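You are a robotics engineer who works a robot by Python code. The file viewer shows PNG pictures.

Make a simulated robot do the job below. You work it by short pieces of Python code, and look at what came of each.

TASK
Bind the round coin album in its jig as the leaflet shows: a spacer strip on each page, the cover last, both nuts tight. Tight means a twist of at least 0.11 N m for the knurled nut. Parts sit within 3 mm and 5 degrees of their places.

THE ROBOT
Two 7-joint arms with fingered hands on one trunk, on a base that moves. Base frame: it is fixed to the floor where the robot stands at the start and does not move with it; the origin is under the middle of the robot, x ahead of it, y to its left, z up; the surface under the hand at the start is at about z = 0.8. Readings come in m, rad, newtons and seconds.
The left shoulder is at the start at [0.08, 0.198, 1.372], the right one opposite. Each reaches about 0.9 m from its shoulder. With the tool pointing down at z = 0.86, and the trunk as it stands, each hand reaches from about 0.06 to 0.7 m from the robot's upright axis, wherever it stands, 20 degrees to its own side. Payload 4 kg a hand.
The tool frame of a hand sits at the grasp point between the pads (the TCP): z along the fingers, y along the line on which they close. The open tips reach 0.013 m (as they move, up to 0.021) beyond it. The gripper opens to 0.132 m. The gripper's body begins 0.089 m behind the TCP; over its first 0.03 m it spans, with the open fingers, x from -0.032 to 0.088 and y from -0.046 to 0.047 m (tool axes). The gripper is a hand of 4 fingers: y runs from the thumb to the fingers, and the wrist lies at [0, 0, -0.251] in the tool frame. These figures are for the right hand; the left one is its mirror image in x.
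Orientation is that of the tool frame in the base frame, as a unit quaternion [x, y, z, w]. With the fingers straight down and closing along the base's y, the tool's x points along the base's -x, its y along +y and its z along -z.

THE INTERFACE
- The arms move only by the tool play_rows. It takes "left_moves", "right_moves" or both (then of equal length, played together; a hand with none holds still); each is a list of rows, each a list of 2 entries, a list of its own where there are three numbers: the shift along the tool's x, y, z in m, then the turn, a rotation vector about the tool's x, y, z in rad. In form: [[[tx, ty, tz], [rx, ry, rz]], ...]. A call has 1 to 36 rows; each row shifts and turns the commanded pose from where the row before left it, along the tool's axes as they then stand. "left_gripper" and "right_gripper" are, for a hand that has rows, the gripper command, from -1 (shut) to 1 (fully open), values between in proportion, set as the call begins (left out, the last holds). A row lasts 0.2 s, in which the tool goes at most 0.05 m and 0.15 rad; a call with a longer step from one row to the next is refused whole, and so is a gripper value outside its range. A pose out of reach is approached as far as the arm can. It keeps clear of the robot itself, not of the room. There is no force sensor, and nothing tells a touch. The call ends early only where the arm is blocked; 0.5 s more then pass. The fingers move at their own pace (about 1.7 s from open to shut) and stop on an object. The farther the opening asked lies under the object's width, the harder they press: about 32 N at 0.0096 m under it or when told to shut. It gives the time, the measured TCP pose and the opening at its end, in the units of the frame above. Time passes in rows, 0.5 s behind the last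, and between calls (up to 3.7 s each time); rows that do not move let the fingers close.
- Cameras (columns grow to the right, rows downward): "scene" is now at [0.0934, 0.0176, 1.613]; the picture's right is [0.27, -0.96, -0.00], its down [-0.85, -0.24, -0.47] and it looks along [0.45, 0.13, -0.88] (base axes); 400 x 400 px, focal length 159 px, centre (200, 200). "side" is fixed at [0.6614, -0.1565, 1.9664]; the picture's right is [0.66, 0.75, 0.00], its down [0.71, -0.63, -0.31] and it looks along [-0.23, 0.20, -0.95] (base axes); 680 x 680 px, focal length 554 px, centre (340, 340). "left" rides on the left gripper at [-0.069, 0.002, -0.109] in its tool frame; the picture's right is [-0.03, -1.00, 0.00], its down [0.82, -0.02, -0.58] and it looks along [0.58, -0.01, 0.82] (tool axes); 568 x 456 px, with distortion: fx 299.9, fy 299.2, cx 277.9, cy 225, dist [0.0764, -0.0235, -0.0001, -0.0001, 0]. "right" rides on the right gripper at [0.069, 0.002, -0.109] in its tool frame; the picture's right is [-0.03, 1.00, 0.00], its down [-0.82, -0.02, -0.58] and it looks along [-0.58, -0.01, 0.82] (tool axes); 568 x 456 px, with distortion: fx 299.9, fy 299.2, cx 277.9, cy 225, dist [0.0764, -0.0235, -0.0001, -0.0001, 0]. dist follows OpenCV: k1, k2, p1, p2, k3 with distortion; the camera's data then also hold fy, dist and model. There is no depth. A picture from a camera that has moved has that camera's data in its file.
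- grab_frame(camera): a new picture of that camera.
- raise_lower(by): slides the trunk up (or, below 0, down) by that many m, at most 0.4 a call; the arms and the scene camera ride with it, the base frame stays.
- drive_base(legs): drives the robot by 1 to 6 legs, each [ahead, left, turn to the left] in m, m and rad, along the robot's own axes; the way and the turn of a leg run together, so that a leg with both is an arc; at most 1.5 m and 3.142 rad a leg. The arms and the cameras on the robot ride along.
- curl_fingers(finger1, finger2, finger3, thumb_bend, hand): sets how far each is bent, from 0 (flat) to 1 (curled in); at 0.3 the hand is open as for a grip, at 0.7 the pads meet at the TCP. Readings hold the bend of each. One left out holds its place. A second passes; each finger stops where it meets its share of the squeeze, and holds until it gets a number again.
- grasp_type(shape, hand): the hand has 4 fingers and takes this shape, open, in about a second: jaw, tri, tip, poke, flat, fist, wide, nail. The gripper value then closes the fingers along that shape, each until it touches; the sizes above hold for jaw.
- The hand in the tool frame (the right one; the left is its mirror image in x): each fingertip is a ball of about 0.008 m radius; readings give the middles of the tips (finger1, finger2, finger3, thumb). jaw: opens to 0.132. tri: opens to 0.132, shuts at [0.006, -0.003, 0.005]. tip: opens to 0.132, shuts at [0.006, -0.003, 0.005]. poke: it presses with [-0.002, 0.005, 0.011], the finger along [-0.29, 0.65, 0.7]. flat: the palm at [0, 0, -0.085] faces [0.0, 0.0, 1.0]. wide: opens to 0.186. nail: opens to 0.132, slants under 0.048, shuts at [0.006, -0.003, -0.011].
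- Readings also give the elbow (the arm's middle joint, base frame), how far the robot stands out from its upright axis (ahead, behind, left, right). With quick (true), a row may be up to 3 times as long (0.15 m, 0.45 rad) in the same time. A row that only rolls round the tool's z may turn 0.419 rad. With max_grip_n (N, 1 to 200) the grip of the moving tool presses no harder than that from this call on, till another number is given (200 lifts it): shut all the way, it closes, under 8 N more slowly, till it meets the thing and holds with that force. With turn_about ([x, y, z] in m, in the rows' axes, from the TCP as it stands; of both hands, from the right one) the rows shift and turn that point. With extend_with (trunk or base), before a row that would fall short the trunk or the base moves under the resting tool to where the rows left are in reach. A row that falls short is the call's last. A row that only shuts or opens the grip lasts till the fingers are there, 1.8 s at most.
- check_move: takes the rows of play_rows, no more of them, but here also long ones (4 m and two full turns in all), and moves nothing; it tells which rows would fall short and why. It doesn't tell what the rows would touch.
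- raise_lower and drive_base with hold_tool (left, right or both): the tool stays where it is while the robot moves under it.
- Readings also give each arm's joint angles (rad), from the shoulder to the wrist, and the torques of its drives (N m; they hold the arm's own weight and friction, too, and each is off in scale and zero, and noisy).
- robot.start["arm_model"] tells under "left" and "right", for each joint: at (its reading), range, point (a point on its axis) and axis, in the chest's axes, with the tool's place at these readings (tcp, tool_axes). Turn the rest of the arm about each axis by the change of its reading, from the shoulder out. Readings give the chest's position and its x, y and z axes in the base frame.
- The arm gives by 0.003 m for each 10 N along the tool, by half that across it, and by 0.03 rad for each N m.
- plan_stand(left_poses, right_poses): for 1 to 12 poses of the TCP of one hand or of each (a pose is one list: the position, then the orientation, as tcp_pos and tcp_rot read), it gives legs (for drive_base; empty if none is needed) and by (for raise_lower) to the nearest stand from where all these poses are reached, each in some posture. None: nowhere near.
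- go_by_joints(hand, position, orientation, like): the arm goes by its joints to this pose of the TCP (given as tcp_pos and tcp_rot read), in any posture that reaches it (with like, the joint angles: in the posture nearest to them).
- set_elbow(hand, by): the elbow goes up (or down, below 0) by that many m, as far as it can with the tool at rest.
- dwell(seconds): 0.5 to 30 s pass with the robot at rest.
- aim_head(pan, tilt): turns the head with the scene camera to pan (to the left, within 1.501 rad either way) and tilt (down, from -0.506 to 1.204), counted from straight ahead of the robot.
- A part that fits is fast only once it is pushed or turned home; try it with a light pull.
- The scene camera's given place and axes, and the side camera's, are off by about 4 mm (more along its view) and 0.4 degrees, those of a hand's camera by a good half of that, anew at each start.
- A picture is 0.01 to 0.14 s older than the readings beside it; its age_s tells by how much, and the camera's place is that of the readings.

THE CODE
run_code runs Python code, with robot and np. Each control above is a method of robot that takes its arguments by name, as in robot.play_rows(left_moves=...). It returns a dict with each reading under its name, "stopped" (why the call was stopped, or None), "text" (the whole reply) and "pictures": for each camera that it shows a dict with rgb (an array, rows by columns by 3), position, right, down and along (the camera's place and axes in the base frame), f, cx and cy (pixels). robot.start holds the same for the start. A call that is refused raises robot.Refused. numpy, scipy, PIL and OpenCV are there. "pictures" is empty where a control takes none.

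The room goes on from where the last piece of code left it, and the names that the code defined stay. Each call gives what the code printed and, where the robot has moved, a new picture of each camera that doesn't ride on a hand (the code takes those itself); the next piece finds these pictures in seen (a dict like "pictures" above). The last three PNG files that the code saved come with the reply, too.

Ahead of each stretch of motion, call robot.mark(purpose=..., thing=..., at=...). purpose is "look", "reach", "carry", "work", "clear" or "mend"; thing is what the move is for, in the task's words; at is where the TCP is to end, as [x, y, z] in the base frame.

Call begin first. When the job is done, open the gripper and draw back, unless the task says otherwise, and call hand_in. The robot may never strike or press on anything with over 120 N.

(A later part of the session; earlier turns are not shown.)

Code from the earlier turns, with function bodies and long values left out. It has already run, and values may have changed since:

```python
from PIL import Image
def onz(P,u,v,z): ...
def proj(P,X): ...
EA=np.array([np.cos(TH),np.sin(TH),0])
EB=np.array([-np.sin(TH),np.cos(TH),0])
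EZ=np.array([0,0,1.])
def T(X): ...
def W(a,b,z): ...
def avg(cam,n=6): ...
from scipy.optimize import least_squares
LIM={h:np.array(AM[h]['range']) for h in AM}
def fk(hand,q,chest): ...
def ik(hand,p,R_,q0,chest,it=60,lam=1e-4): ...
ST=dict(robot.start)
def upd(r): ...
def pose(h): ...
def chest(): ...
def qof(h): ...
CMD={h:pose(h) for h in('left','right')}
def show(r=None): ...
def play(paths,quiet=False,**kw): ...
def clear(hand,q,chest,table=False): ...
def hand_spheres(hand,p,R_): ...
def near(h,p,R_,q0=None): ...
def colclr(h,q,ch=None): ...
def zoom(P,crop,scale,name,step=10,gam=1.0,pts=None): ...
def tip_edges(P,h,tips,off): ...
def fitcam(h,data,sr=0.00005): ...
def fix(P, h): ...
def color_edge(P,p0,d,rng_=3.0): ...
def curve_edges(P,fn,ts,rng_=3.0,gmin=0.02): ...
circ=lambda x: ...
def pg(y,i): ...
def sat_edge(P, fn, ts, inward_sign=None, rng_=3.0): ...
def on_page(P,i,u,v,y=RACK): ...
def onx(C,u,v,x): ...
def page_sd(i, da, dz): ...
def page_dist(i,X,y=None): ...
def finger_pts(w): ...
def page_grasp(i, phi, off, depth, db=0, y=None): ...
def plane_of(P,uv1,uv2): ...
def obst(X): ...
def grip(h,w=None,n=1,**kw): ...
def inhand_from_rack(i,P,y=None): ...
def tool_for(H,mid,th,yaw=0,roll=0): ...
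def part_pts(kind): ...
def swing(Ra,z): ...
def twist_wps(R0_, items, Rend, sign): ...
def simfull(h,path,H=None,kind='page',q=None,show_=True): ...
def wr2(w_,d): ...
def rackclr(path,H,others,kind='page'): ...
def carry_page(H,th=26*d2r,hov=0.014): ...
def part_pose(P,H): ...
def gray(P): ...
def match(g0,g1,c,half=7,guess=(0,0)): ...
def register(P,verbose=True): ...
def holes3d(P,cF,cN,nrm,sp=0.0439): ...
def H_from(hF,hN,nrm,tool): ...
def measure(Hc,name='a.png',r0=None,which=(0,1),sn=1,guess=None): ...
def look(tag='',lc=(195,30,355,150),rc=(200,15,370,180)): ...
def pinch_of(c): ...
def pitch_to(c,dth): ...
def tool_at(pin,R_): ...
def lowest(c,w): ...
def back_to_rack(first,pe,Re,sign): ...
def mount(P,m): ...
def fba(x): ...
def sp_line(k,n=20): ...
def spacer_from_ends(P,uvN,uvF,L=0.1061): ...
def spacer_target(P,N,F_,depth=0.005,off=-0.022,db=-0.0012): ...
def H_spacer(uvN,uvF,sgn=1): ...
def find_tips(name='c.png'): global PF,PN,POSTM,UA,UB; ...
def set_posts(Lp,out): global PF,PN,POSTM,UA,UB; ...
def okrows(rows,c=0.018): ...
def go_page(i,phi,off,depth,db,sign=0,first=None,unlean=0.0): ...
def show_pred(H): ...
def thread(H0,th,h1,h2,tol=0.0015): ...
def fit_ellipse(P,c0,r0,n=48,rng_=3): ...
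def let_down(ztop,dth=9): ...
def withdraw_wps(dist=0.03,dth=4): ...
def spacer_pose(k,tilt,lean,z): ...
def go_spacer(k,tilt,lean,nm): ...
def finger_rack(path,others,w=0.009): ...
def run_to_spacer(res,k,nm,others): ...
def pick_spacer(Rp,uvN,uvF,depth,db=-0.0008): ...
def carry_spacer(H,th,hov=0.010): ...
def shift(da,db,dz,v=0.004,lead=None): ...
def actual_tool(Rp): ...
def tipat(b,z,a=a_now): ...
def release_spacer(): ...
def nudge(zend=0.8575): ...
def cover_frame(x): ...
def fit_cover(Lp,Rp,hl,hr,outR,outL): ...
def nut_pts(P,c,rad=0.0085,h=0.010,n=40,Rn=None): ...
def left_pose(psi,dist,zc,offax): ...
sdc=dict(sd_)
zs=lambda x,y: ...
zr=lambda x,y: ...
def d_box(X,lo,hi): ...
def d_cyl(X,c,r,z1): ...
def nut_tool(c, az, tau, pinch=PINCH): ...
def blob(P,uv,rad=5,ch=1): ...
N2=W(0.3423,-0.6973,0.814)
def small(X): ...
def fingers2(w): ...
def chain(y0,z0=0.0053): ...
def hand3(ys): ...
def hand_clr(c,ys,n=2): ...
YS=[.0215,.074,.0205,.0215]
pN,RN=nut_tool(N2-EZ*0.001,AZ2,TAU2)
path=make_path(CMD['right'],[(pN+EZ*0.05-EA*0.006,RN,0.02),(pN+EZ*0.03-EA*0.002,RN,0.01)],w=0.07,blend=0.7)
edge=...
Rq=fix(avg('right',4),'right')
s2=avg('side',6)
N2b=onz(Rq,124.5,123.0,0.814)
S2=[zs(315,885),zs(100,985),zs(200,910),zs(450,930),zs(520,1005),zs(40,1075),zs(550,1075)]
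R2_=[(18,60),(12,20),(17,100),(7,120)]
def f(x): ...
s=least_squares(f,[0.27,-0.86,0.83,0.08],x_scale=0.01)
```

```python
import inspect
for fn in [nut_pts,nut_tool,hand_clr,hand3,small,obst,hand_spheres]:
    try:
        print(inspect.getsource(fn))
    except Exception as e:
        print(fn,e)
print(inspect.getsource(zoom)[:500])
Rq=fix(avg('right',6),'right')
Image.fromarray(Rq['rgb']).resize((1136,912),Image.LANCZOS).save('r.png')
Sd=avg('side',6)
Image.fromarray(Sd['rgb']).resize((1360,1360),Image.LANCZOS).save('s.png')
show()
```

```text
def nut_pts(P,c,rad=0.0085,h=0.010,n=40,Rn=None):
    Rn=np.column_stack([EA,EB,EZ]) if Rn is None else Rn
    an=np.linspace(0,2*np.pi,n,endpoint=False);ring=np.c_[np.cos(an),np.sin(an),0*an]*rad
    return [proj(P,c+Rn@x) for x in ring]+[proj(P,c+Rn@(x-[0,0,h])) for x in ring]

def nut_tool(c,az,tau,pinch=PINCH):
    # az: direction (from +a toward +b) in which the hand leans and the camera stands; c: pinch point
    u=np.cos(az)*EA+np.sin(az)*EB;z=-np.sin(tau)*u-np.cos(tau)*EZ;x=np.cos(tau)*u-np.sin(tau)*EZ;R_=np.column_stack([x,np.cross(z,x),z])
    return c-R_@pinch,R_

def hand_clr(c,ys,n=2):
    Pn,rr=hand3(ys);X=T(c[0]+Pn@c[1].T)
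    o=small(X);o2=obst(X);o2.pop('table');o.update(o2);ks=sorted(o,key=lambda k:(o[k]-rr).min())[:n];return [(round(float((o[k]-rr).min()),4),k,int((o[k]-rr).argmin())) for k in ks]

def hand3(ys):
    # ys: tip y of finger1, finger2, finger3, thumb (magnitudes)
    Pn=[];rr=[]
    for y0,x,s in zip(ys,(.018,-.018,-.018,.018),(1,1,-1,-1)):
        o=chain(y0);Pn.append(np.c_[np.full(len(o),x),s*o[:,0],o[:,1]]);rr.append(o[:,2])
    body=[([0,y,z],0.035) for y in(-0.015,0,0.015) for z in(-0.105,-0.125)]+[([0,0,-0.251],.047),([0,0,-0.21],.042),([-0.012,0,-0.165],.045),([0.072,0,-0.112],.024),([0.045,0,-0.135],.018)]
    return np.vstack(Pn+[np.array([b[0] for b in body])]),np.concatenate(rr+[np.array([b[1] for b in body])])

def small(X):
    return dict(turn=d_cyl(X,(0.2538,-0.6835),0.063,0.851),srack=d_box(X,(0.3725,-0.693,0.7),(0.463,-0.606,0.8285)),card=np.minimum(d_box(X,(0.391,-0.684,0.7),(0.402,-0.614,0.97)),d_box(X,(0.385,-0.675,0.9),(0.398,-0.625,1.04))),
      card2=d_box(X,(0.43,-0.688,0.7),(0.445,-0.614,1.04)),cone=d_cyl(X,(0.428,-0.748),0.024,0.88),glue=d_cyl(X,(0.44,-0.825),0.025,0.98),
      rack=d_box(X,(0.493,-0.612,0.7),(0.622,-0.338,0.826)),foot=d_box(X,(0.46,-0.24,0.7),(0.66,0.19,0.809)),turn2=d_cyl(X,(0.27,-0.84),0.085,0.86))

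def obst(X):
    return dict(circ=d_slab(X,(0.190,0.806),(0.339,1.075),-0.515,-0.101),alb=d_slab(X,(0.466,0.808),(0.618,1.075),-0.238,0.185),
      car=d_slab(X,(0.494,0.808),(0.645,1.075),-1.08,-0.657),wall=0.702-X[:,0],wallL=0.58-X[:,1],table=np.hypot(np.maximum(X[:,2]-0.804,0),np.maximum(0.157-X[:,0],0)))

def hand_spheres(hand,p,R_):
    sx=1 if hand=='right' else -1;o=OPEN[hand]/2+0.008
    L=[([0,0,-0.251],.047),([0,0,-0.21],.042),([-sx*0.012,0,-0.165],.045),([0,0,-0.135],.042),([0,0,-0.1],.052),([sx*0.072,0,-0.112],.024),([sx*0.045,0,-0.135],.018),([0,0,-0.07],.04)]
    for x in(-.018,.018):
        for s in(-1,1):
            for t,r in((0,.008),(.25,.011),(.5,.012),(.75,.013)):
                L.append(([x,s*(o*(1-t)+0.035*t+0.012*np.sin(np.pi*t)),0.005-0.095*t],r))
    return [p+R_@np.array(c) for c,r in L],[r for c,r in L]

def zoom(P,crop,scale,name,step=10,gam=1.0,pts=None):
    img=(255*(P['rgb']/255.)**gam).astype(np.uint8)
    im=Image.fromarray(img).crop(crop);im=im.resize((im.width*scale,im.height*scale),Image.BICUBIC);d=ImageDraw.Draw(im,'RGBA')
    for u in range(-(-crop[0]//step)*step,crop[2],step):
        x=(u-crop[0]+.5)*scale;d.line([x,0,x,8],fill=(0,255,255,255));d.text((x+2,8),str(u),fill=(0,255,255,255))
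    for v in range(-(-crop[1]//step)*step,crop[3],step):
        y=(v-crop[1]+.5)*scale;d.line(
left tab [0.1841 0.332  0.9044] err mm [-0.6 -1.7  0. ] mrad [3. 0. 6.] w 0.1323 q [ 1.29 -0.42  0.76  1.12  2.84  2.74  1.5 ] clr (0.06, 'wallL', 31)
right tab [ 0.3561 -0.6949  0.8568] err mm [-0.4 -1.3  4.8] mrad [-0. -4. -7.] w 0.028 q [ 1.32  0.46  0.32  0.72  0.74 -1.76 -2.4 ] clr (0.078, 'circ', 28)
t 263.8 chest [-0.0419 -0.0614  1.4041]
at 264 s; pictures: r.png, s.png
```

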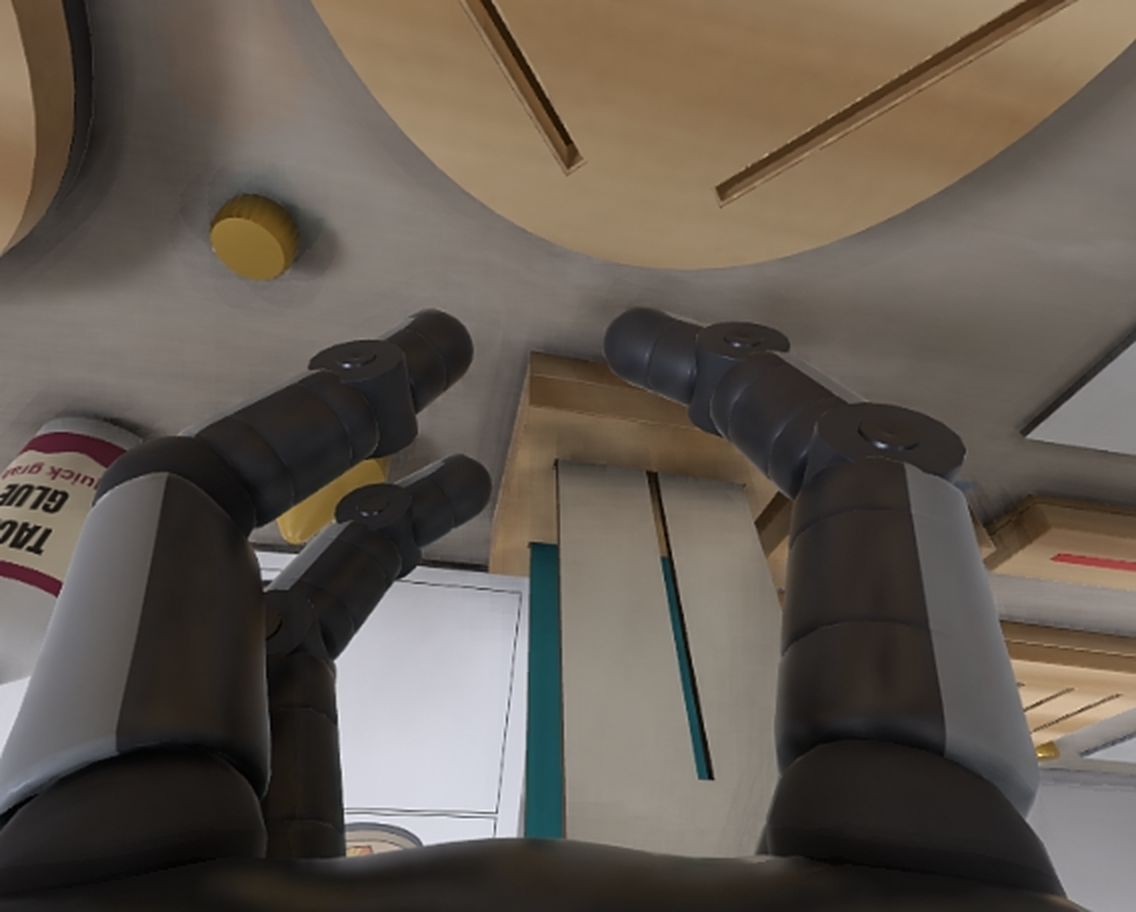

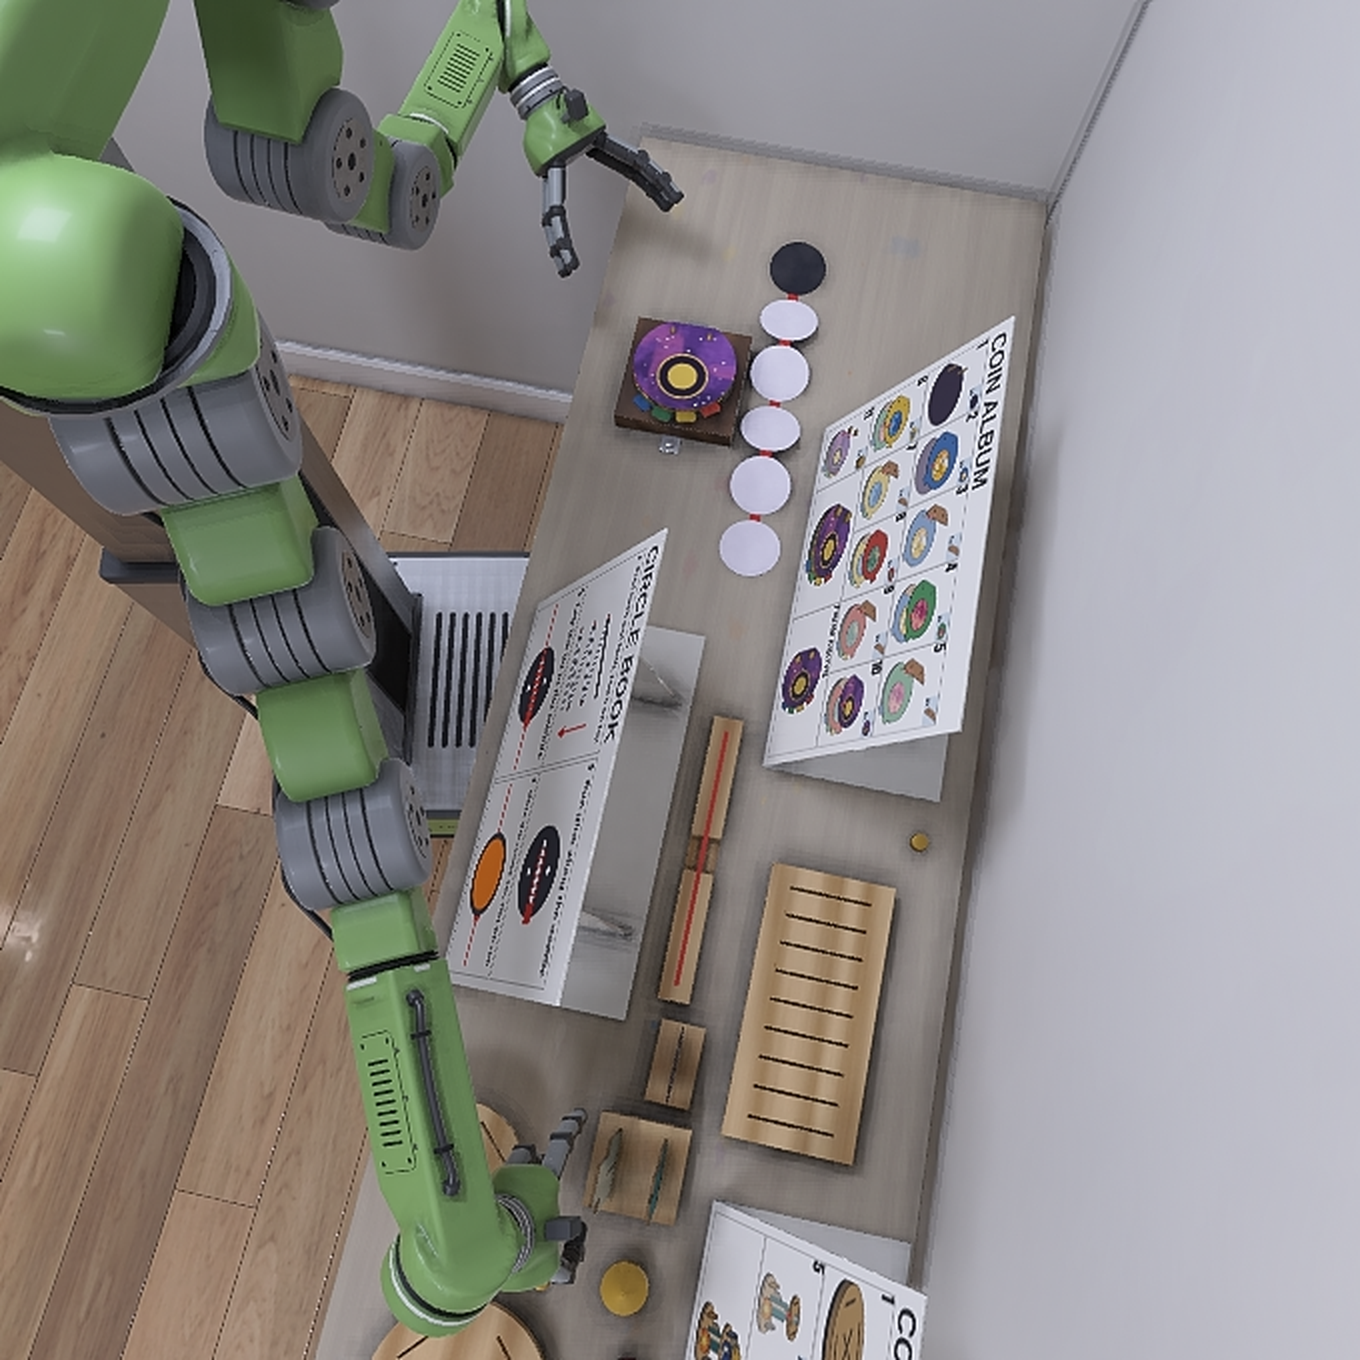

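```python
print(N2b, T(N2b) if len(np.atleast_1d(N2b))==3 else '')
c=onz(Rq,125.5,124.5,0.814);print(T(c))
zoom(Rq,(95,85,165,155),12,'z.png',step=10,gam=0.8,pts=nut_pts(Rq,c,rad=0.0088,h=0.010))
print(T(Rq['position']),T(Rq['toolp']))
print(ST.keys())
print(ST['right_fingertips'])
```

```text
[ 0.7392 -0.4019  0.814 ] [ 0.3502 -0.765   0.814 ]
[ 0.3509 -0.7647  0.814 ]
[ 0.2636 -0.7101  0.9486] [ 0.3563 -0.6935  0.8562]
dict_keys(['stopped', 'text', 'time', 'left_tcp_pos', 'left_tcp_rot', 'left_grip_width', 'left_shape', 'left_bend', 'left_fingertips', 'left_joint angles', 'left_joint torques', 'left_elbow', 'right_tcp_pos', 'right_tcp_rot', 'right_grip_width', 'right_shape', 'right_bend', 'right_fingertips', 'right_joint angles', 'right_joint torques', 'right_elbow', 'trunk travel left (down, up)', 'robot x, y, heading', 'stands out', 'chest position', 'chest axes', 'head pan, tilt', 'pictures', 'arm_model', "right joints allow a turn about the tool's z of", "left joints allow a turn about the tool's z of", 'stopped in row 4 (right hand)'])
[[0.0183, 0.022, 0.0052], [-0.0178, 0.074, 0.0064], [-0.0181, -0.0202, 0.0053], [0.0189, -0.0207, 0.0053]]
at 264 s; pictures: z.png
```

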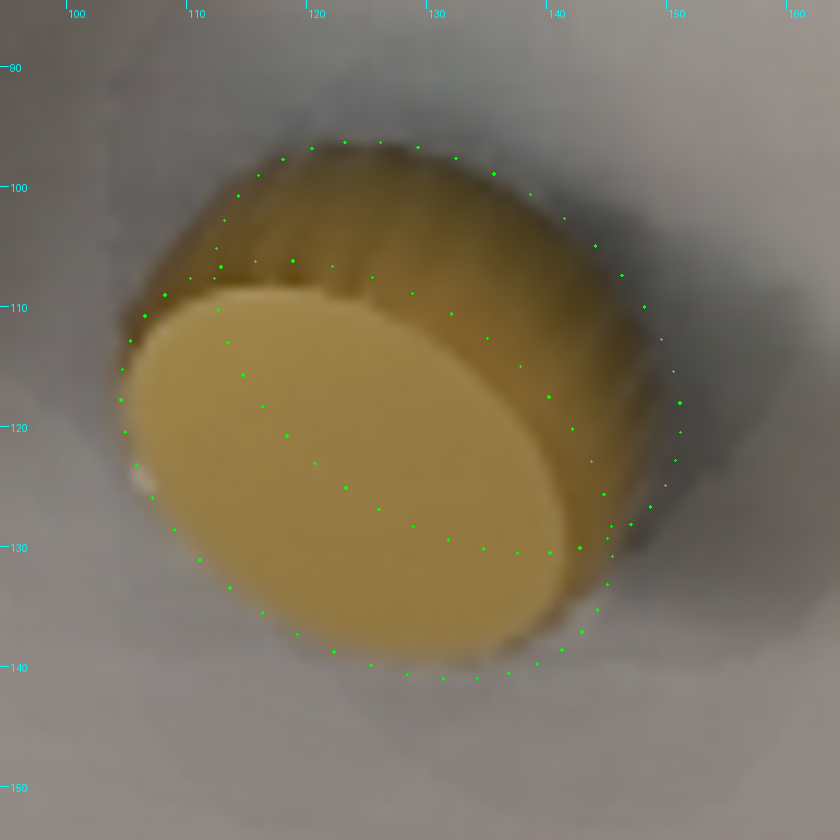

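```python
c=onz(Rq,123.3,124,0.814);print(T(c))
def ring(P,c,rad,n=40):
    an=np.linspace(0,2*np.pi,n,endpoint=False);return proj(P,c+rad*(np.outer(np.cos(an),EA)+np.outer(np.sin(an),EB)))
zoom(Rq,(95,85,165,155),12,'z.png',step=10,gam=0.8,pts=np.vstack([ring(Rq,c,0.0079),ring(Rq,c-EZ*0.001,0.0088),ring(Rq,c-EZ*0.009,0.0088)]))
zoom(Sd,(250,620,300,670),14,'z2.png',step=10,gam=0.8,pts=ring(sdc(Sd),c,0.0088) if callable(sdc) else ring(sdc,c,0.0088))
```

```text
[ 0.3509 -0.7657  0.814 ]
at 264 s; pictures: z.png, z2.png
```

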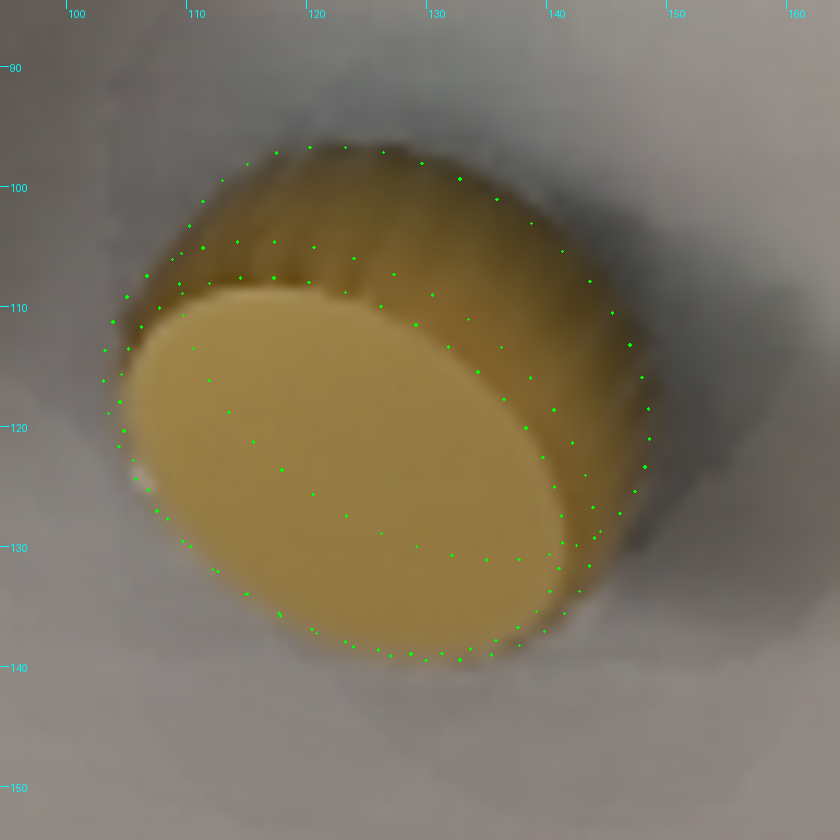

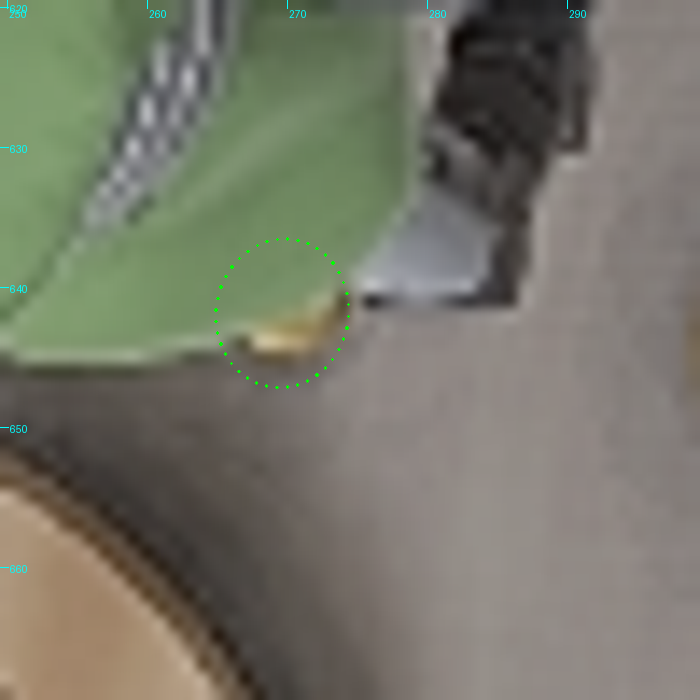

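```python
N2=c.copy()
def small(X):
    return dict(turn=d_cyl(X,(0.2538,-0.6835),0.063,0.851),srack=d_box(X,(0.3725,-0.693,0.7),(0.463,-0.606,0.8285)),card=np.minimum(d_box(X,(0.391,-0.684,0.7),(0.402,-0.614,0.97)),d_box(X,(0.385,-0.675,0.9),(0.398,-0.625,1.04))),
      card2=d_box(X,(0.43,-0.688,0.7),(0.445,-0.614,1.04)),cone=d_cyl(X,(0.427,-0.752),0.024,0.88),glue=d_cyl(X,(0.447,-0.83),0.023,0.98),
      rack=d_box(X,(0.493,-0.612,0.7),(0.622,-0.338,0.826)),foot=d_box(X,(0.46,-0.24,0.7),(0.66,0.19,0.809)),turn2=d_cyl(X,(0.301,-0.863),0.082,0.843))
pc=N2-EZ*0.001
for az in (160,175,193,210,225):
  for tau in (4,8,11.5,16):
    cc=nut_tool(pc,np.radians(az),np.radians(tau))
    q,e=near('right',*cc)
    print(az,tau,hand_clr(cc,YS),'e %.4f'%e,np.round(q,2))
```

```text
160 4 [(-0.0094, 'turn2', 82), (0.0041, 'cone', 42)] e 0.0371 [ 1.3   1.14 -0.26  0.23  0.38 -1.23 -2.01]
160 8 [(-0.0094, 'turn2', 82), (0.0068, 'srack', 27)] e 0.0279 [ 1.32  1.11 -0.25  0.25  0.42 -1.18 -2.07]
160 11.5 [(-0.0094, 'turn2', 82), (0.0066, 'srack', 27)] e 0.0182 [ 1.34  0.94 -0.15  0.44  0.5  -1.28 -2.06]
160 16 [(-0.0094, 'turn2', 82), (0.0063, 'srack', 26)] e 0.0045 [ 1.36  0.97 -0.18  0.39  0.55 -1.17 -2.17]
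175 4 [(-0.0094, 'turn2', 82), (-0.006, 'srack', 27)] e 0.0375 [ 1.3   1.13 -0.25  0.25  0.4  -1.25 -2.26]
175 8 [(-0.0094, 'turn2', 82), (-0.0061, 'srack', 27)] e 0.0304 [ 1.32  1.12 -0.25  0.25  0.46 -1.21 -2.33]
175 11.5 [(-0.0094, 'turn2', 82), (-0.0061, 'srack', 26)] e 0.0250 [ 1.35  1.11 -0.25  0.25  0.51 -1.18 -2.4 ]
175 16 [(-0.0094, 'turn2', 82), (-0.0061, 'srack', 25)] e 0.0200 [ 1.38  1.08 -0.24  0.27  0.6  -1.16 -2.48]
193 4 [(-0.0089, 'turn2', 82), (-0.0047, 'srack', 24)] e 0.0379 [ 1.3   1.12 -0.25  0.26  0.42 -1.29 -2.57]
193 8 [(-0.0094, 'turn2', 82), (-0.0044, 'srack', 24)] e 0.0350 [ 1.33  1.11 -0.25  0.26  0.49 -1.27 -2.63]
193 11.5 [(-0.0094, 'turn2', 82), (-0.004, 'srack', 24)] e 0.0331 [ 1.35  1.11 -0.25  0.26  0.55 -1.26 -2.69]
193 16 [(-0.0094, 'turn2', 82), (-0.0034, 'srack', 24)] e 0.0319 [ 1.39  1.11 -0.25  0.25  0.64 -1.26 -2.77]
210 4 [(0.0005, 'turn2', 83), (0.005, 'cone', 51)] e 0.0380 [ 1.3   1.11 -0.24  0.26  0.43 -1.32 -2.86]
210 8 [(-0.0017, 'turn2', 83), (0.0056, 'cone', 49)] e 0.0392 [ 1.33  1.11 -0.24  0.27  0.51 -1.33 -2.91]
210 11.5 [(-0.0036, 'turn2', 83), (0.006, 'cone', 48)] e 0.0411 [ 1.35  1.11 -0.24  0.27  0.57 -1.34 -2.96]
210 16 [(-0.0061, 'turn2', 83), (0.0066, 'cone', 48)] e 0.0444 [ 1.39  1.1  -0.24  0.28  0.66 -1.37 -2.98]
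225 4 [(-0.0035, 'cone', 62), (-0.002, 'turn', 31)] e 0.0561 [ 1.3   0.95 -0.15  0.46  0.49 -1.5  -2.95]
225 8 [(-0.0032, 'turn', 31), (-0.001, 'cone', 57)] e 0.0699 [ 1.33  0.95 -0.15  0.46  0.56 -1.53 -2.95]
225 11.5 [(-0.0043, 'turn', 31), (0.0005, 'cone', 55)] e 0.0815 [ 1.35  0.95 -0.14  0.47  0.63 -1.56 -2.94]
225 16 [(-0.0058, 'turn', 31), (0.0025, 'cone', 55)] e 0.0954 [ 1.38  0.95 -0.14  0.47  0.7  -1.61 -2.93]
at 264 s; pictures: none, as the robot has not moved
```

```python
pts=np.vstack([ring(Rq,W(0.301,-0.863,0.841),0.082,200),ring(Rq,W(0.301,-0.863,0.829),0.082,200),ring(Rq,W(0.301,-0.863,0.804),0.07,200),ring(Rq,W(0.2538,-0.6835,0.851),0.063,100),ring(Rq,W(0.447,-0.83,0.804),0.02,40),ring(Rq,W(0.427,-0.752,0.804),0.024,40)])
zoom(Rq,(0,0,300,320),4,'z.png',step=20,gam=0.8,pts=pts)
S_=sdc(Sd) if callable(sdc) else dict(sdc,rgb=Sd['rgb'])
pts=np.vstack([ring(S_,W(0.301,-0.863,0.841),0.082,100),ring(S_,W(0.2538,-0.6835,0.851),0.063,100),ring(S_,W(0.447,-0.83,0.804),0.02,40),ring(S_,W(0.427,-0.752,0.804),0.024,40)])
zoom(S_,(160,540,360,680),6,'z2.png',step=20,gam=0.8,pts=pts)
print(chain(0.0215))
print(ST['trunk travel left (down, up)'])
```

```text
[[ 0.0215  0.0053  0.008 ]
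 [ 0.0234  0.0026  0.0081]
 [ 0.0254 -0.0001  0.0083]
 [ 0.0273 -0.0028  0.0084]
 [ 0.0292 -0.0054  0.0086]
 [ 0.0311 -0.0081  0.0087]
 [ 0.0331 -0.0108  0.0089]
 [ 0.035  -0.0135  0.009 ]
 [ 0.035  -0.0135  0.009 ]
 [ 0.0364 -0.0179  0.0092]
 [ 0.0377 -0.0224  0.0094]
 [ 0.0391 -0.0268  0.0096]
 [ 0.0404 -0.0312  0.0099]
 [ 0.0418 -0.0356  0.0101]
 [ 0.0431 -0.0401  0.0103]
 [ 0.0445 -0.0445  0.0105]
 [ 0.0445 -0.0445  0.0105]
 [ 0.0429 -0.051   0.0108]
 [ 0.0412 -0.0575  0.0111]
 [ 0.0396 -0.064   0.0114]
 [ 0.0379 -0.0705  0.0116]
 [ 0.0363 -0.077   0.0119]
 [ 0.0346 -0.0835  0.0122]
 [ 0.033  -0.09    0.0125]]
[-0.812, 0.028]
at 264 s; pictures: z.png, z2.png
```

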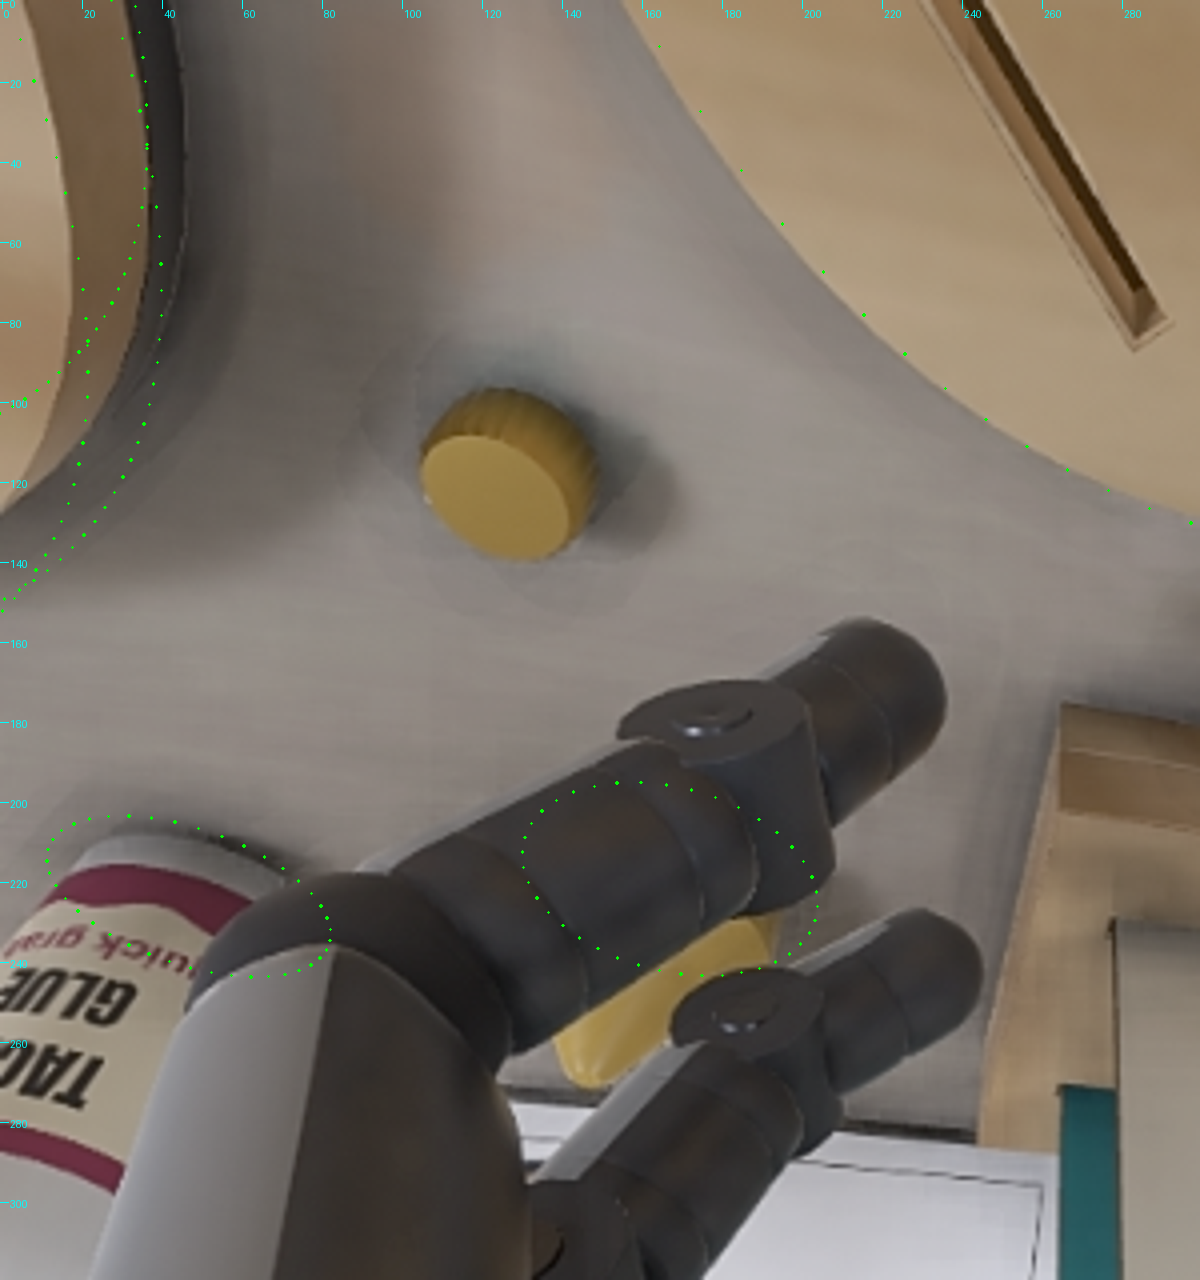

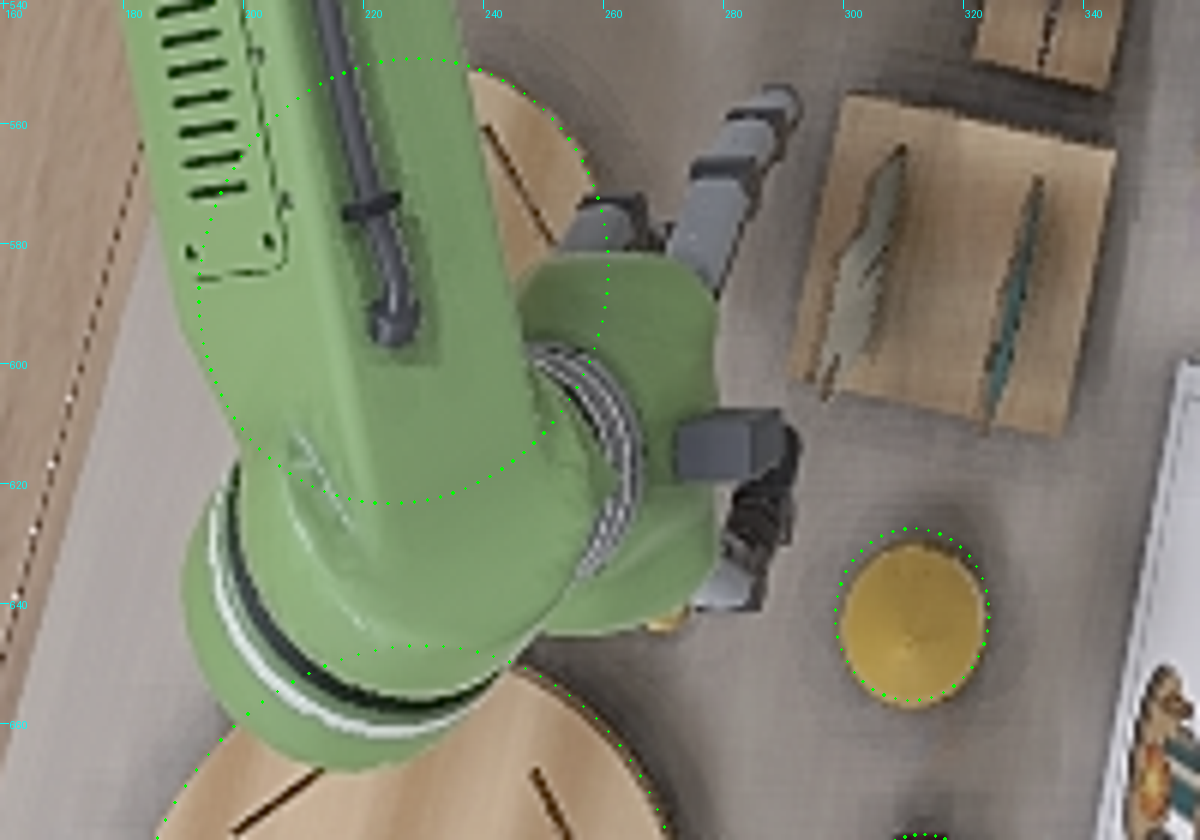

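```python
from scipy.optimize import least_squares
hp=np.array([(7,0),(13,30),(17,60),(17.3,80),(13,100),(0,123)],float)
sp=np.array([(245.5,650.5),(258,659),(264,667),(270,679),(200,660),(191,669),(185,679)],float)
def res(x):
    A=T(onz(Rq,hp[:,0],hp[:,1],x[3]));B=T(onz(S_,sp[:,0],sp[:,1],x[3]))
    return np.r_[np.hypot(A[:,0]-x[0],A[:,1]-x[1])-x[2],0.5*(np.hypot(B[:,0]-x[0],B[:,1]-x[1])-x[2])]
f=least_squares(res,[0.3,-0.86,0.08,0.84]);print(f.x,np.round(1000*f.fun,1))
for z in (0.82,0.825,0.83,0.835,0.84):
    g=least_squares(lambda x:res(np.r_[x,z]),[0.3,-0.86,0.08]);print(z,g.x,np.round(1000*np.abs(g.fun).max(),1),np.hypot(0.3509-g.x[0],-0.7657-g.x[1])-g.x[2])
# bottom edge of dark base on table
bp=np.array([(42,0),(45.5,30),(45,60),(38,88),(25,107)],float);print(T(onz(Rq,bp[:,0],bp[:,1],0.804)))
print(T(onz(S_,281,613,1.0)),T(onz(S_,281,613,0.96)))
p,R_=pose('right')
for z in(0.94,0.96,0.98,1.0,1.02): print(z,(onz(S_,281,613,z)-p)@R_)
```

```text
[ 0.298  -0.868   0.0823  0.8314] [ 0.3 -0.2 -0.2 -0.2 -0.4 -1.   1.1  1.2  0.8  0.8 -0.4  0.   0.1]
0.82 [ 0.2988 -0.8806  0.089 ] 2.7 0.0372388399558628
0.825 [ 0.2984 -0.8749  0.0859] 2.0 0.035278894617147755
0.83 [ 0.2981 -0.8695  0.0831] 1.3 0.033352167192022594
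0.835 [ 0.2978 -0.8643  0.0806] 1.4 0.03144876798663204
0.84 [ 0.2975 -0.8594  0.0783] 1.9 0.029555992660065367
[[ 0.3109 -0.7906  0.804 ]
 [ 0.3213 -0.7928  0.804 ]
 [ 0.3335 -0.7968  0.804 ]
 [ 0.3472 -0.804   0.804 ]
 [ 0.3585 -0.8131  0.804 ]]
[ 0.3725 -0.6842  1.    ] [ 0.3698 -0.6906  0.96  ]
0.94 [-0.029  -0.002  -0.0789]
0.96 [-0.0351  0.0008 -0.0981]
0.98 [-0.0412  0.0036 -0.1173]
1.0 [-0.0472  0.0065 -0.1364]
1.02 [-0.0533  0.0093 -0.1556]
at 264 s; pictures: none, as the robot has not moved
```

```python
def small(X):
    return dict(turn=d_cyl(X,(0.2538,-0.6835),0.063,0.851),srack=d_box(X,(0.3725,-0.693,0.7),(0.463,-0.606,0.8285)),card=np.minimum(d_box(X,(0.391,-0.684,0.7),(0.402,-0.614,0.97)),d_box(X,(0.385,-0.675,0.9),(0.398,-0.625,1.04))),
      card2=d_box(X,(0.43,-0.688,0.7),(0.445,-0.614,1.04)),cone=np.minimum(d_cyl(X,(0.427,-0.753),0.023,0.84),d_cyl(X,(0.427,-0.753),0.014,0.88)),glue=d_cyl(X,(0.447,-0.83),0.021,0.98),
      rack=d_box(X,(0.493,-0.612,0.7),(0.622,-0.338,0.826)),foot=d_box(X,(0.46,-0.24,0.7),(0.66,0.19,0.809)),turn2=d_cyl(X,(0.298,-0.868),0.083,0.834))
Y4=[.0215,.0215,.0205,.0215]
ch=chest()
for az in (90,105,120,135,150,165,180,193,205,215):
  for tau in (11.5,18,25):
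    cc=nut_tool(pc,np.radians(az),np.radians(tau))
    out=[]
    for dz in (0,-0.05,-0.1):
        ch2=(ch[0]+EZ*dz,ch[1])
        q,e=ik('right',*cc,qof('right'),ch2,it=150);out.append('%.3f/%.2f'%(e,q[3]))
    print(az,tau,hand_clr(cc,Y4),hand_clr(cc,YS,1),out,np.round(q,2))
```

```text
90 11.5 [(-0.0087, 'turn2', 53), (0.0057, 'cone', 11)] [(-0.0087, 'turn2', 53)] ['0.015/0.28', '0.000/0.41', '0.000/0.52'] [ 1.27  0.63  0.4   0.52  0.39 -1.64 -0.56]
90 18 [(-0.0084, 'turn2', 51), (0.0029, 'card', 102)] [(-0.0084, 'turn2', 51)] ['0.000/0.41', '0.000/0.59', '0.000/0.67'] [ 1.24  0.47  0.47  0.67  0.32 -1.61 -0.54]
90 25 [(-0.0104, 'card', 102), (-0.0083, 'turn2', 50)] [(-0.0104, 'card', 102)] ['0.000/0.58', '0.000/0.72', '0.000/0.80'] [ 1.21  0.35  0.51  0.8   0.21 -1.53 -0.53]
105 11.5 [(-0.0087, 'turn2', 53), (0.0082, 'cone', 11)] [(-0.0087, 'turn2', 53)] ['0.008/0.18', '0.000/0.45', '0.000/0.56'] [ 1.28  0.61  0.4   0.56  0.44 -1.64 -0.84]
105 18 [(-0.0084, 'turn2', 51), (0.0093, 'cone', 11)] [(-0.0086, 'cone', 28)] ['0.000/0.48', '0.000/0.63', '0.000/0.72'] [ 1.27  0.44  0.48  0.72  0.39 -1.59 -0.85]
105 25 [(-0.0083, 'turn2', 50), (0.0081, 'cone', 39)] [(-0.0103, 'cone', 38)] ['0.000/0.65', '0.000/0.78', '0.000/0.86'] [ 1.26  0.3   0.52  0.86  0.32 -1.49 -0.87]
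120 11.5 [(-0.0087, 'turn2', 53), (0.0033, 'cone', 39)] [(-0.0105, 'cone', 39)] ['0.008/0.41', '0.000/0.47', '0.000/0.58'] [ 1.3   0.6   0.39  0.58  0.5  -1.64 -1.13]
120 18 [(-0.0084, 'turn2', 51), (0.0045, 'cone', 39)] [(-0.0103, 'cone', 38)] ['0.000/0.50', '0.000/0.66', '0.000/0.74'] [ 1.3   0.44  0.47  0.74  0.48 -1.59 -1.15]
120 25 [(-0.0083, 'turn2', 50), (0.0063, 'cone', 31)] [(-0.0099, 'cone', 36)] ['0.000/0.68', '0.000/0.80', '0.000/0.88'] [ 1.3   0.29  0.51  0.88  0.45 -1.49 -1.19]
135 11.5 [(-0.0087, 'turn2', 53), (-0.0015, 'cone', 33)] [(-0.0089, 'cone', 30)] ['0.008/0.17', '0.000/0.47', '0.000/0.58'] [ 1.31  0.62  0.37  0.58  0.56 -1.65 -1.4 ]
135 18 [(-0.0081, 'turn2', 52), (0.0006, 'cone', 31)] [(-0.0086, 'cone', 28)] ['0.000/0.49', '0.000/0.65', '0.000/0.73'] [ 1.33  0.46  0.45  0.73  0.58 -1.6  -1.44]
135 25 [(-0.0067, 'turn2', 51), (0.0036, 'cone', 31)] [(-0.0084, 'cone', 27)] ['0.000/0.66', '0.000/0.79', '0.000/0.87'] [ 1.35  0.32  0.49  0.87  0.6  -1.51 -1.5 ]
150 11.5 [(-0.009, 'turn2', 79), (-0.0006, 'cone', 31)] [(-0.009, 'turn2', 79)] ['0.017/0.37', '0.000/0.45', '0.000/0.57'] [ 1.33  0.65  0.34  0.57  0.62 -1.67 -1.68]
150 18 [(-0.009, 'turn2', 79), (0.0025, 'cone', 31)] [(-0.009, 'turn2', 79)] ['0.000/0.42', '0.000/0.62', '0.000/0.71'] [ 1.36  0.51  0.41  0.71  0.68 -1.64 -1.72]
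150 25 [(-0.009, 'turn2', 79), (0.0056, 'cone', 29)] [(-0.009, 'turn2', 79)] ['0.000/0.60', '0.000/0.74', '0.000/0.82'] [ 1.39  0.39  0.45  0.82  0.73 -1.57 -1.79]
165 11.5 [(-0.009, 'turn2', 79), (0.0054, 'cone', 26)] [(-0.009, 'turn2', 79)] ['0.021/0.24', '0.000/0.41', '0.000/0.55'] [ 1.34  0.7   0.29  0.55  0.67 -1.69 -1.94]
165 18 [(-0.009, 'turn2', 79), (0.0066, 'cone', 24)] [(-0.009, 'turn2', 79)] ['0.004/0.27', '0.000/0.55', '0.000/0.65'] [ 1.38  0.58  0.36  0.65  0.76 -1.68 -1.99]
165 25 [(-0.009, 'turn2', 79), (0.0081, 'cone', 24)] [(-0.009, 'turn2', 79)] ['0.000/0.45', '0.000/0.65', '0.000/0.74'] [ 1.42  0.48  0.39  0.74  0.85 -1.63 -2.07]
180 11.5 [(-0.0087, 'turn2', 79), (0.0109, 'cone', 24)] [(-0.0087, 'turn2', 79)] ['0.027/0.25', '0.000/0.32', '0.000/0.51'] [ 1.35  0.77  0.23  0.51  0.71 -1.71 -2.21]
180 18 [(-0.009, 'turn2', 79), (0.0119, 'cone', 24)] [(-0.009, 'turn2', 79)] ['0.021/0.26', '0.000/0.44', '0.000/0.58'] [ 1.39  0.68  0.28  0.58  0.82 -1.71 -2.26]
180 25 [(-0.009, 'turn2', 79), (0.0124, 'turn', 15)] [(-0.009, 'turn2', 79)] ['0.018/0.37', '0.000/0.50', '0.000/0.62'] [ 1.44  0.62  0.31  0.62  0.93 -1.7  -2.33]
193 11.5 [(-0.005, 'turn2', 81), (0.0137, 'cone', 48)] [(-0.005, 'turn2', 81)] ['0.033/0.26', '0.006/0.41', '0.000/0.47'] [ 1.35  0.84  0.17  0.47  0.73 -1.73 -2.44]
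193 18 [(-0.0071, 'turn2', 81), (0.0121, 'turn', 15)] [(-0.0071, 'turn2', 81)] ['0.032/0.25', '0.003/0.37', '0.000/0.49'] [ 1.4   0.8   0.19  0.49  0.84 -1.73 -2.5 ]
193 25 [(-0.009, 'turn2', 81), (0.0075, 'turn', 15)] [(-0.009, 'turn2', 81)] ['0.033/0.24', '0.005/0.39', '0.000/0.49'] [ 1.45  0.79  0.19  0.49  0.97 -1.72 -2.57]
205 11.5 [(0.0009, 'turn2', 81), (0.0081, 'cone', 48)] [(0.0009, 'turn2', 81)] ['0.039/0.26', '0.016/0.40', '0.000/0.41'] [ 1.35  0.93  0.08  0.41  0.73 -1.72 -2.65]
205 18 [(-0.0015, 'turn2', 81), (0.0092, 'cone', 48)] [(-0.0015, 'turn2', 81)] ['0.042/0.26', '0.018/0.46', '0.000/0.38'] [ 1.4   0.98  0.04  0.38  0.84 -1.7  -2.74]
205 25 [(-0.0043, 'turn2', 82), (0.0061, 'turn', 15)] [(-0.0043, 'turn2', 82)] ['0.058/0.45', '0.027/0.48', '0.001/0.33'] [ 1.45  1.17 -0.21  0.33  0.93 -1.63 -2.87]
215 11.5 [(0.0052, 'cone', 51), (0.0066, 'turn2', 82)] [(0.0052, 'cone', 51)] ['0.042/0.22', '0.022/0.46', '0.000/0.35'] [ 1.35  1.05 -0.03  0.35  0.72 -1.7  -2.85]
215 18 [(0.0035, 'turn2', 82), (0.0067, 'cone', 48)] [(0.0035, 'turn2', 82)] ['0.070/0.43', '0.039/0.48', '0.005/0.27'] [ 1.4   1.24 -0.24  0.27  0.79 -1.61 -2.98]
215 25 [(0.0002, 'turn2', 82), (0.0073, 'turn', 15)] [(0.0002, 'turn2', 82)] ['0.089/0.46', '0.057/0.49', '0.023/0.54'] [ 1.45  0.99 -0.08  0.54  1.   -1.89 -2.85]
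at 264 s; pictures: none, as the robot has not moved
```

```python
print('now',hand_clr(pose('right'),YS,3))
Y5=[.0215,.010,.010,.0195]
for az in (205,208,211,214,218):
  for tau in (8,11.5):
    cc=nut_tool(pc,np.radians(az),np.radians(tau))
    out=[]
    for dz in (-0.08,-0.1,-0.12,-0.15):
        ch2=(ch[0]+EZ*dz,ch[1])
        q,e=ik('right',*cc,qof('right'),ch2,it=150);out.append('%.3f/%.2f/%s'%(e,q[3],clear('right',q,ch2,table=False)[:2]))
    print(az,tau,hand_clr(cc,Y5,3),out,np.round(q,2))
for dz in (0,-0.06,-0.12,-0.15):
    ch2=(ch[0]+EZ*dz,ch[1])
    q,e=ik('left',*pose('left'),qof('left'),ch2,it=150)
    print(dz,e,np.round(q,2),clear('left',q,ch2),colclr('left',q,ch2),'elbow',T(fk('left',q,ch2)[2][3]))
    q,e=ik('right',*pose('right'),qof('right'),ch2,it=150)
    print(dz,e,np.round(q,2),clear('right',q,ch2),colclr('right',q,ch2),'elbow',T(fk('right',q,ch2)[2][3]))
print(LIM['left'].T,LIM['right'].T)
```

```text
now [(0.0083, 'turn', 3), (0.011, 'card', 104), (0.0228, 'srack', 24)]
205 8 [(0.0028, 'turn2', 81), (0.0085, 'cone', 51), (0.014, 'turn', 14)] ["0.000/0.33/(0.064, 'table')", "0.000/0.42/(0.064, 'table')", "0.000/0.47/(0.064, 'table')", "0.000/0.52/(0.061, 'circ')"] [ 1.33  0.81  0.28  0.52  0.78 -1.97 -2.48]
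205 11.5 [(0.0014, 'turn2', 81), (0.0093, 'cone', 50), (0.0124, 'turn', 15)] ["0.000/0.32/(0.064, 'table')", "0.000/0.41/(0.064, 'table')", "0.000/0.47/(0.064, 'table')", "0.000/0.52/(0.064, 'table')"] [ 1.35  0.81  0.28  0.52  0.84 -1.97 -2.5 ]
208 8 [(0.0044, 'turn2', 81), (0.0077, 'cone', 53), (0.0132, 'turn', 14)] ["0.000/0.31/(0.064, 'table')", "0.000/0.41/(0.064, 'table')", "0.000/0.47/(0.064, 'table')", "0.000/0.52/(0.062, 'circ')"] [ 1.33  0.82  0.27  0.52  0.79 -1.97 -2.53]
208 11.5 [(0.003, 'turn2', 82), (0.0087, 'cone', 52), (0.0118, 'turn', 14)] ["0.001/0.33/(0.064, 'table')", "0.000/0.40/(0.064, 'table')", "0.000/0.45/(0.064, 'table')", "0.000/0.51/(0.064, 'table')"] [ 1.35  0.83  0.26  0.51  0.85 -1.97 -2.55]
211 8 [(0.0061, 'turn2', 81), (0.0066, 'cone', 54), (0.0125, 'turn', 14)] ["0.001/0.33/(0.064, 'table')", "0.000/0.41/(0.064, 'table')", "0.000/0.46/(0.064, 'table')", "0.000/0.51/(0.062, 'circ')"] [ 1.33  0.83  0.26  0.51  0.79 -1.98 -2.58]
211 11.5 [(0.0045, 'turn2', 82), (0.0079, 'cone', 53), (0.0113, 'turn', 14)] ["0.002/0.33/(0.065, 'table')", "0.000/0.38/(0.064, 'table')", "0.000/0.44/(0.064, 'table')", "0.000/0.50/(0.064, 'table')"] [ 1.35  0.85  0.25  0.5   0.85 -1.97 -2.6 ]
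214 8 [(0.0054, 'cone', 55), (0.0078, 'turn2', 82), (0.012, 'turn', 14)] ["0.001/0.33/(0.064, 'table')", "0.000/0.40/(0.064, 'table')", "0.000/0.46/(0.064, 'table')", "0.000/0.51/(0.063, 'circ')"] [ 1.33  0.84  0.25  0.51  0.79 -1.98 -2.63]
214 11.5 [(0.0062, 'turn2', 82), (0.0068, 'cone', 55), (0.011, 'turn', 14)] ["0.004/0.38/(0.065, 'table')", "0.000/0.36/(0.064, 'table')", "0.000/0.43/(0.064, 'table')", "0.000/0.49/(0.064, 'table')"] [ 1.35  0.86  0.23  0.49  0.85 -1.98 -2.65]
218 8 [(0.0039, 'cone', 57), (0.0101, 'turn2', 82), (0.0116, 'turn', 14)] ["0.002/0.33/(0.065, 'table')", "0.000/0.39/(0.064, 'table')", "0.000/0.45/(0.064, 'table')", "0.000/0.50/(0.063, 'circ')"] [ 1.33  0.85  0.24  0.5   0.79 -1.99 -2.69]
218 11.5 [(0.0055, 'cone', 55), (0.0085, 'turn2', 82), (0.0109, 'turn', 14)] ["0.009/0.41/(0.066, 'table')", "0.000/0.33/(0.064, 'table')", "0.000/0.41/(0.064, 'table')", "0.000/0.47/(0.064, 'table')"] [ 1.35  0.89  0.21  0.47  0.85 -1.98 -2.72]
0 3.624497091613414e-05 [ 1.28 -0.41  0.75  1.13  2.84  2.74  1.51] (0.06, 'wallL', 31) 0.03 elbow [-0.0033  0.1715  1.1039]
0 2.6276873350005773e-05 [ 1.32  0.47  0.32  0.71  0.74 -1.75 -2.4 ] (0.079, 'circ', 28) 0.13 elbow [ 0.173  -0.4358  1.1608]
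-0.06 4.073390244870707e-05 [ 1.28 -0.65  1.24  0.93  2.77  2.83  1.46] (0.06, 'wallL', 31) 0.02 elbow [-0.0035  0.1688  1.0907]
-0.06 0.00016209333081460272 [ 1.32  0.38  0.49  0.8   0.86 -1.99 -2.25] (0.066, 'circ', 27) 0.119 elbow [ 0.1706 -0.4308  1.1077]
-0.12 0.004522046457412084 [ 1.28 -0.85  1.64  0.75  2.78  2.84  1.47] (0.061, 'wallL', 31) 0.013 elbow [-0.0036  0.166   1.0807]
-0.12 2.465661701206055e-05 [ 1.32  0.35  0.65  0.83  0.98 -2.2  -2.1 ] (0.055, 'circ', 27) 0.114 elbow [ 0.1717 -0.433   1.0638]
-0.15 0.020139273933267216 [ 1.25 -0.9   1.64  0.88  2.82  2.84  1.56] (0.069, 'wallL', 31) 0.008 elbow [-0.0042  0.1568  1.0501]
-0.15 0.00015245817934324965 [ 1.32  0.34  0.72  0.82  1.05 -2.31 -2.02] (0.05, 'circ', 27) 0.113 elbow [ 0.173  -0.4358  1.0445]
[[-1.8675 -1.1519 -0.4538  0.0349 -2.8623 -2.8623 -3.002 ]
 [ 1.8675  2.1642  1.6581  2.5656  2.8623  2.8623  3.002 ]] [[-1.8675 -1.1519 -0.4538  0.0349 -2.8623 -2.8623 -3.002 ]
 [ 1.8675  2.1642  1.6581  2.5656  2.8623  2.8623  3.002 ]]
at 264 s; pictures: none, as the robot has not moved
```

```python
AZ2,TAU2=np.radians(211),np.radians(9.5)
G2=nut_tool(pc,AZ2,TAU2)
robot.mark(purpose='reach',thing='knurled nut',at=[float(x) for x in G2[0]])
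r=upd(robot.curl_fingers(finger2=0.685,finger3=0.685,thumb_bend=0.63,hand='right'))
print(ST['right_bend'],ST['right_fingertips'])
r=upd(robot.raise_lower(by=-0.095,hold_tool='both'))
print(r['text'][:300]);show(r)
print(ST['right_bend'],ST['right_fingertips'])
Rq=fix(avg('right',6),'right')
Image.fromarray(Rq['rgb']).resize((1136,912),Image.LANCZOS).save('r.png')
```

```text
[0.62, 0.42, 0.68, 0.63] [[0.0183, 0.022, 0.0052], [-0.0184, 0.0535, 0.0111], [-0.0176, -0.0117, 0.005], [0.0189, -0.0196, 0.0042]]
time: 267.9
left_tcp_pos: [-0.0521, 0.3765, 0.9057]
left_tcp_rot: [0.027, 0.872, -0.013, 0.488]
left_grip_width: 0.1323
left_shape: jaw
left_bend: [0.3, 0.3, 0.3, 0.3]
left_fingertips: [[-0.0174, 0.0739, 0.0046], [0.0176, 0.0737, 0.005], [0.0174, -0.074, 0.0051], [-0.018, -0.0731, 0.0049]]
left_join
left tab [0.1842 0.3325 0.9057] err mm [-0.5 -1.2  1.3] mrad [3. 0. 6.] w 0.1323 q [ 1.29 -0.51  0.94  1.09  2.75  2.86  1.44] clr (0.06, 'wallL', 31)
right tab [ 0.3573 -0.6931  0.8567] err mm [0.9 0.5 4.7] mrad [ 1. -2. -8.] w 0.0261 q [ 1.32  0.46  0.27  0.9   0.82 -1.92 -2.29] clr (0.07, 'circ', 27)
t 267.9 chest [-0.0413 -0.0623  1.3741]
[0.62, 0.68, 0.68, 0.63] [[0.0183, 0.022, 0.0052], [-0.017, 0.0122, 0.004], [-0.0176, -0.0117, 0.005], [0.0189, -0.0196, 0.0042]]
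at 268 s; pictures: scene, side, r.png
```

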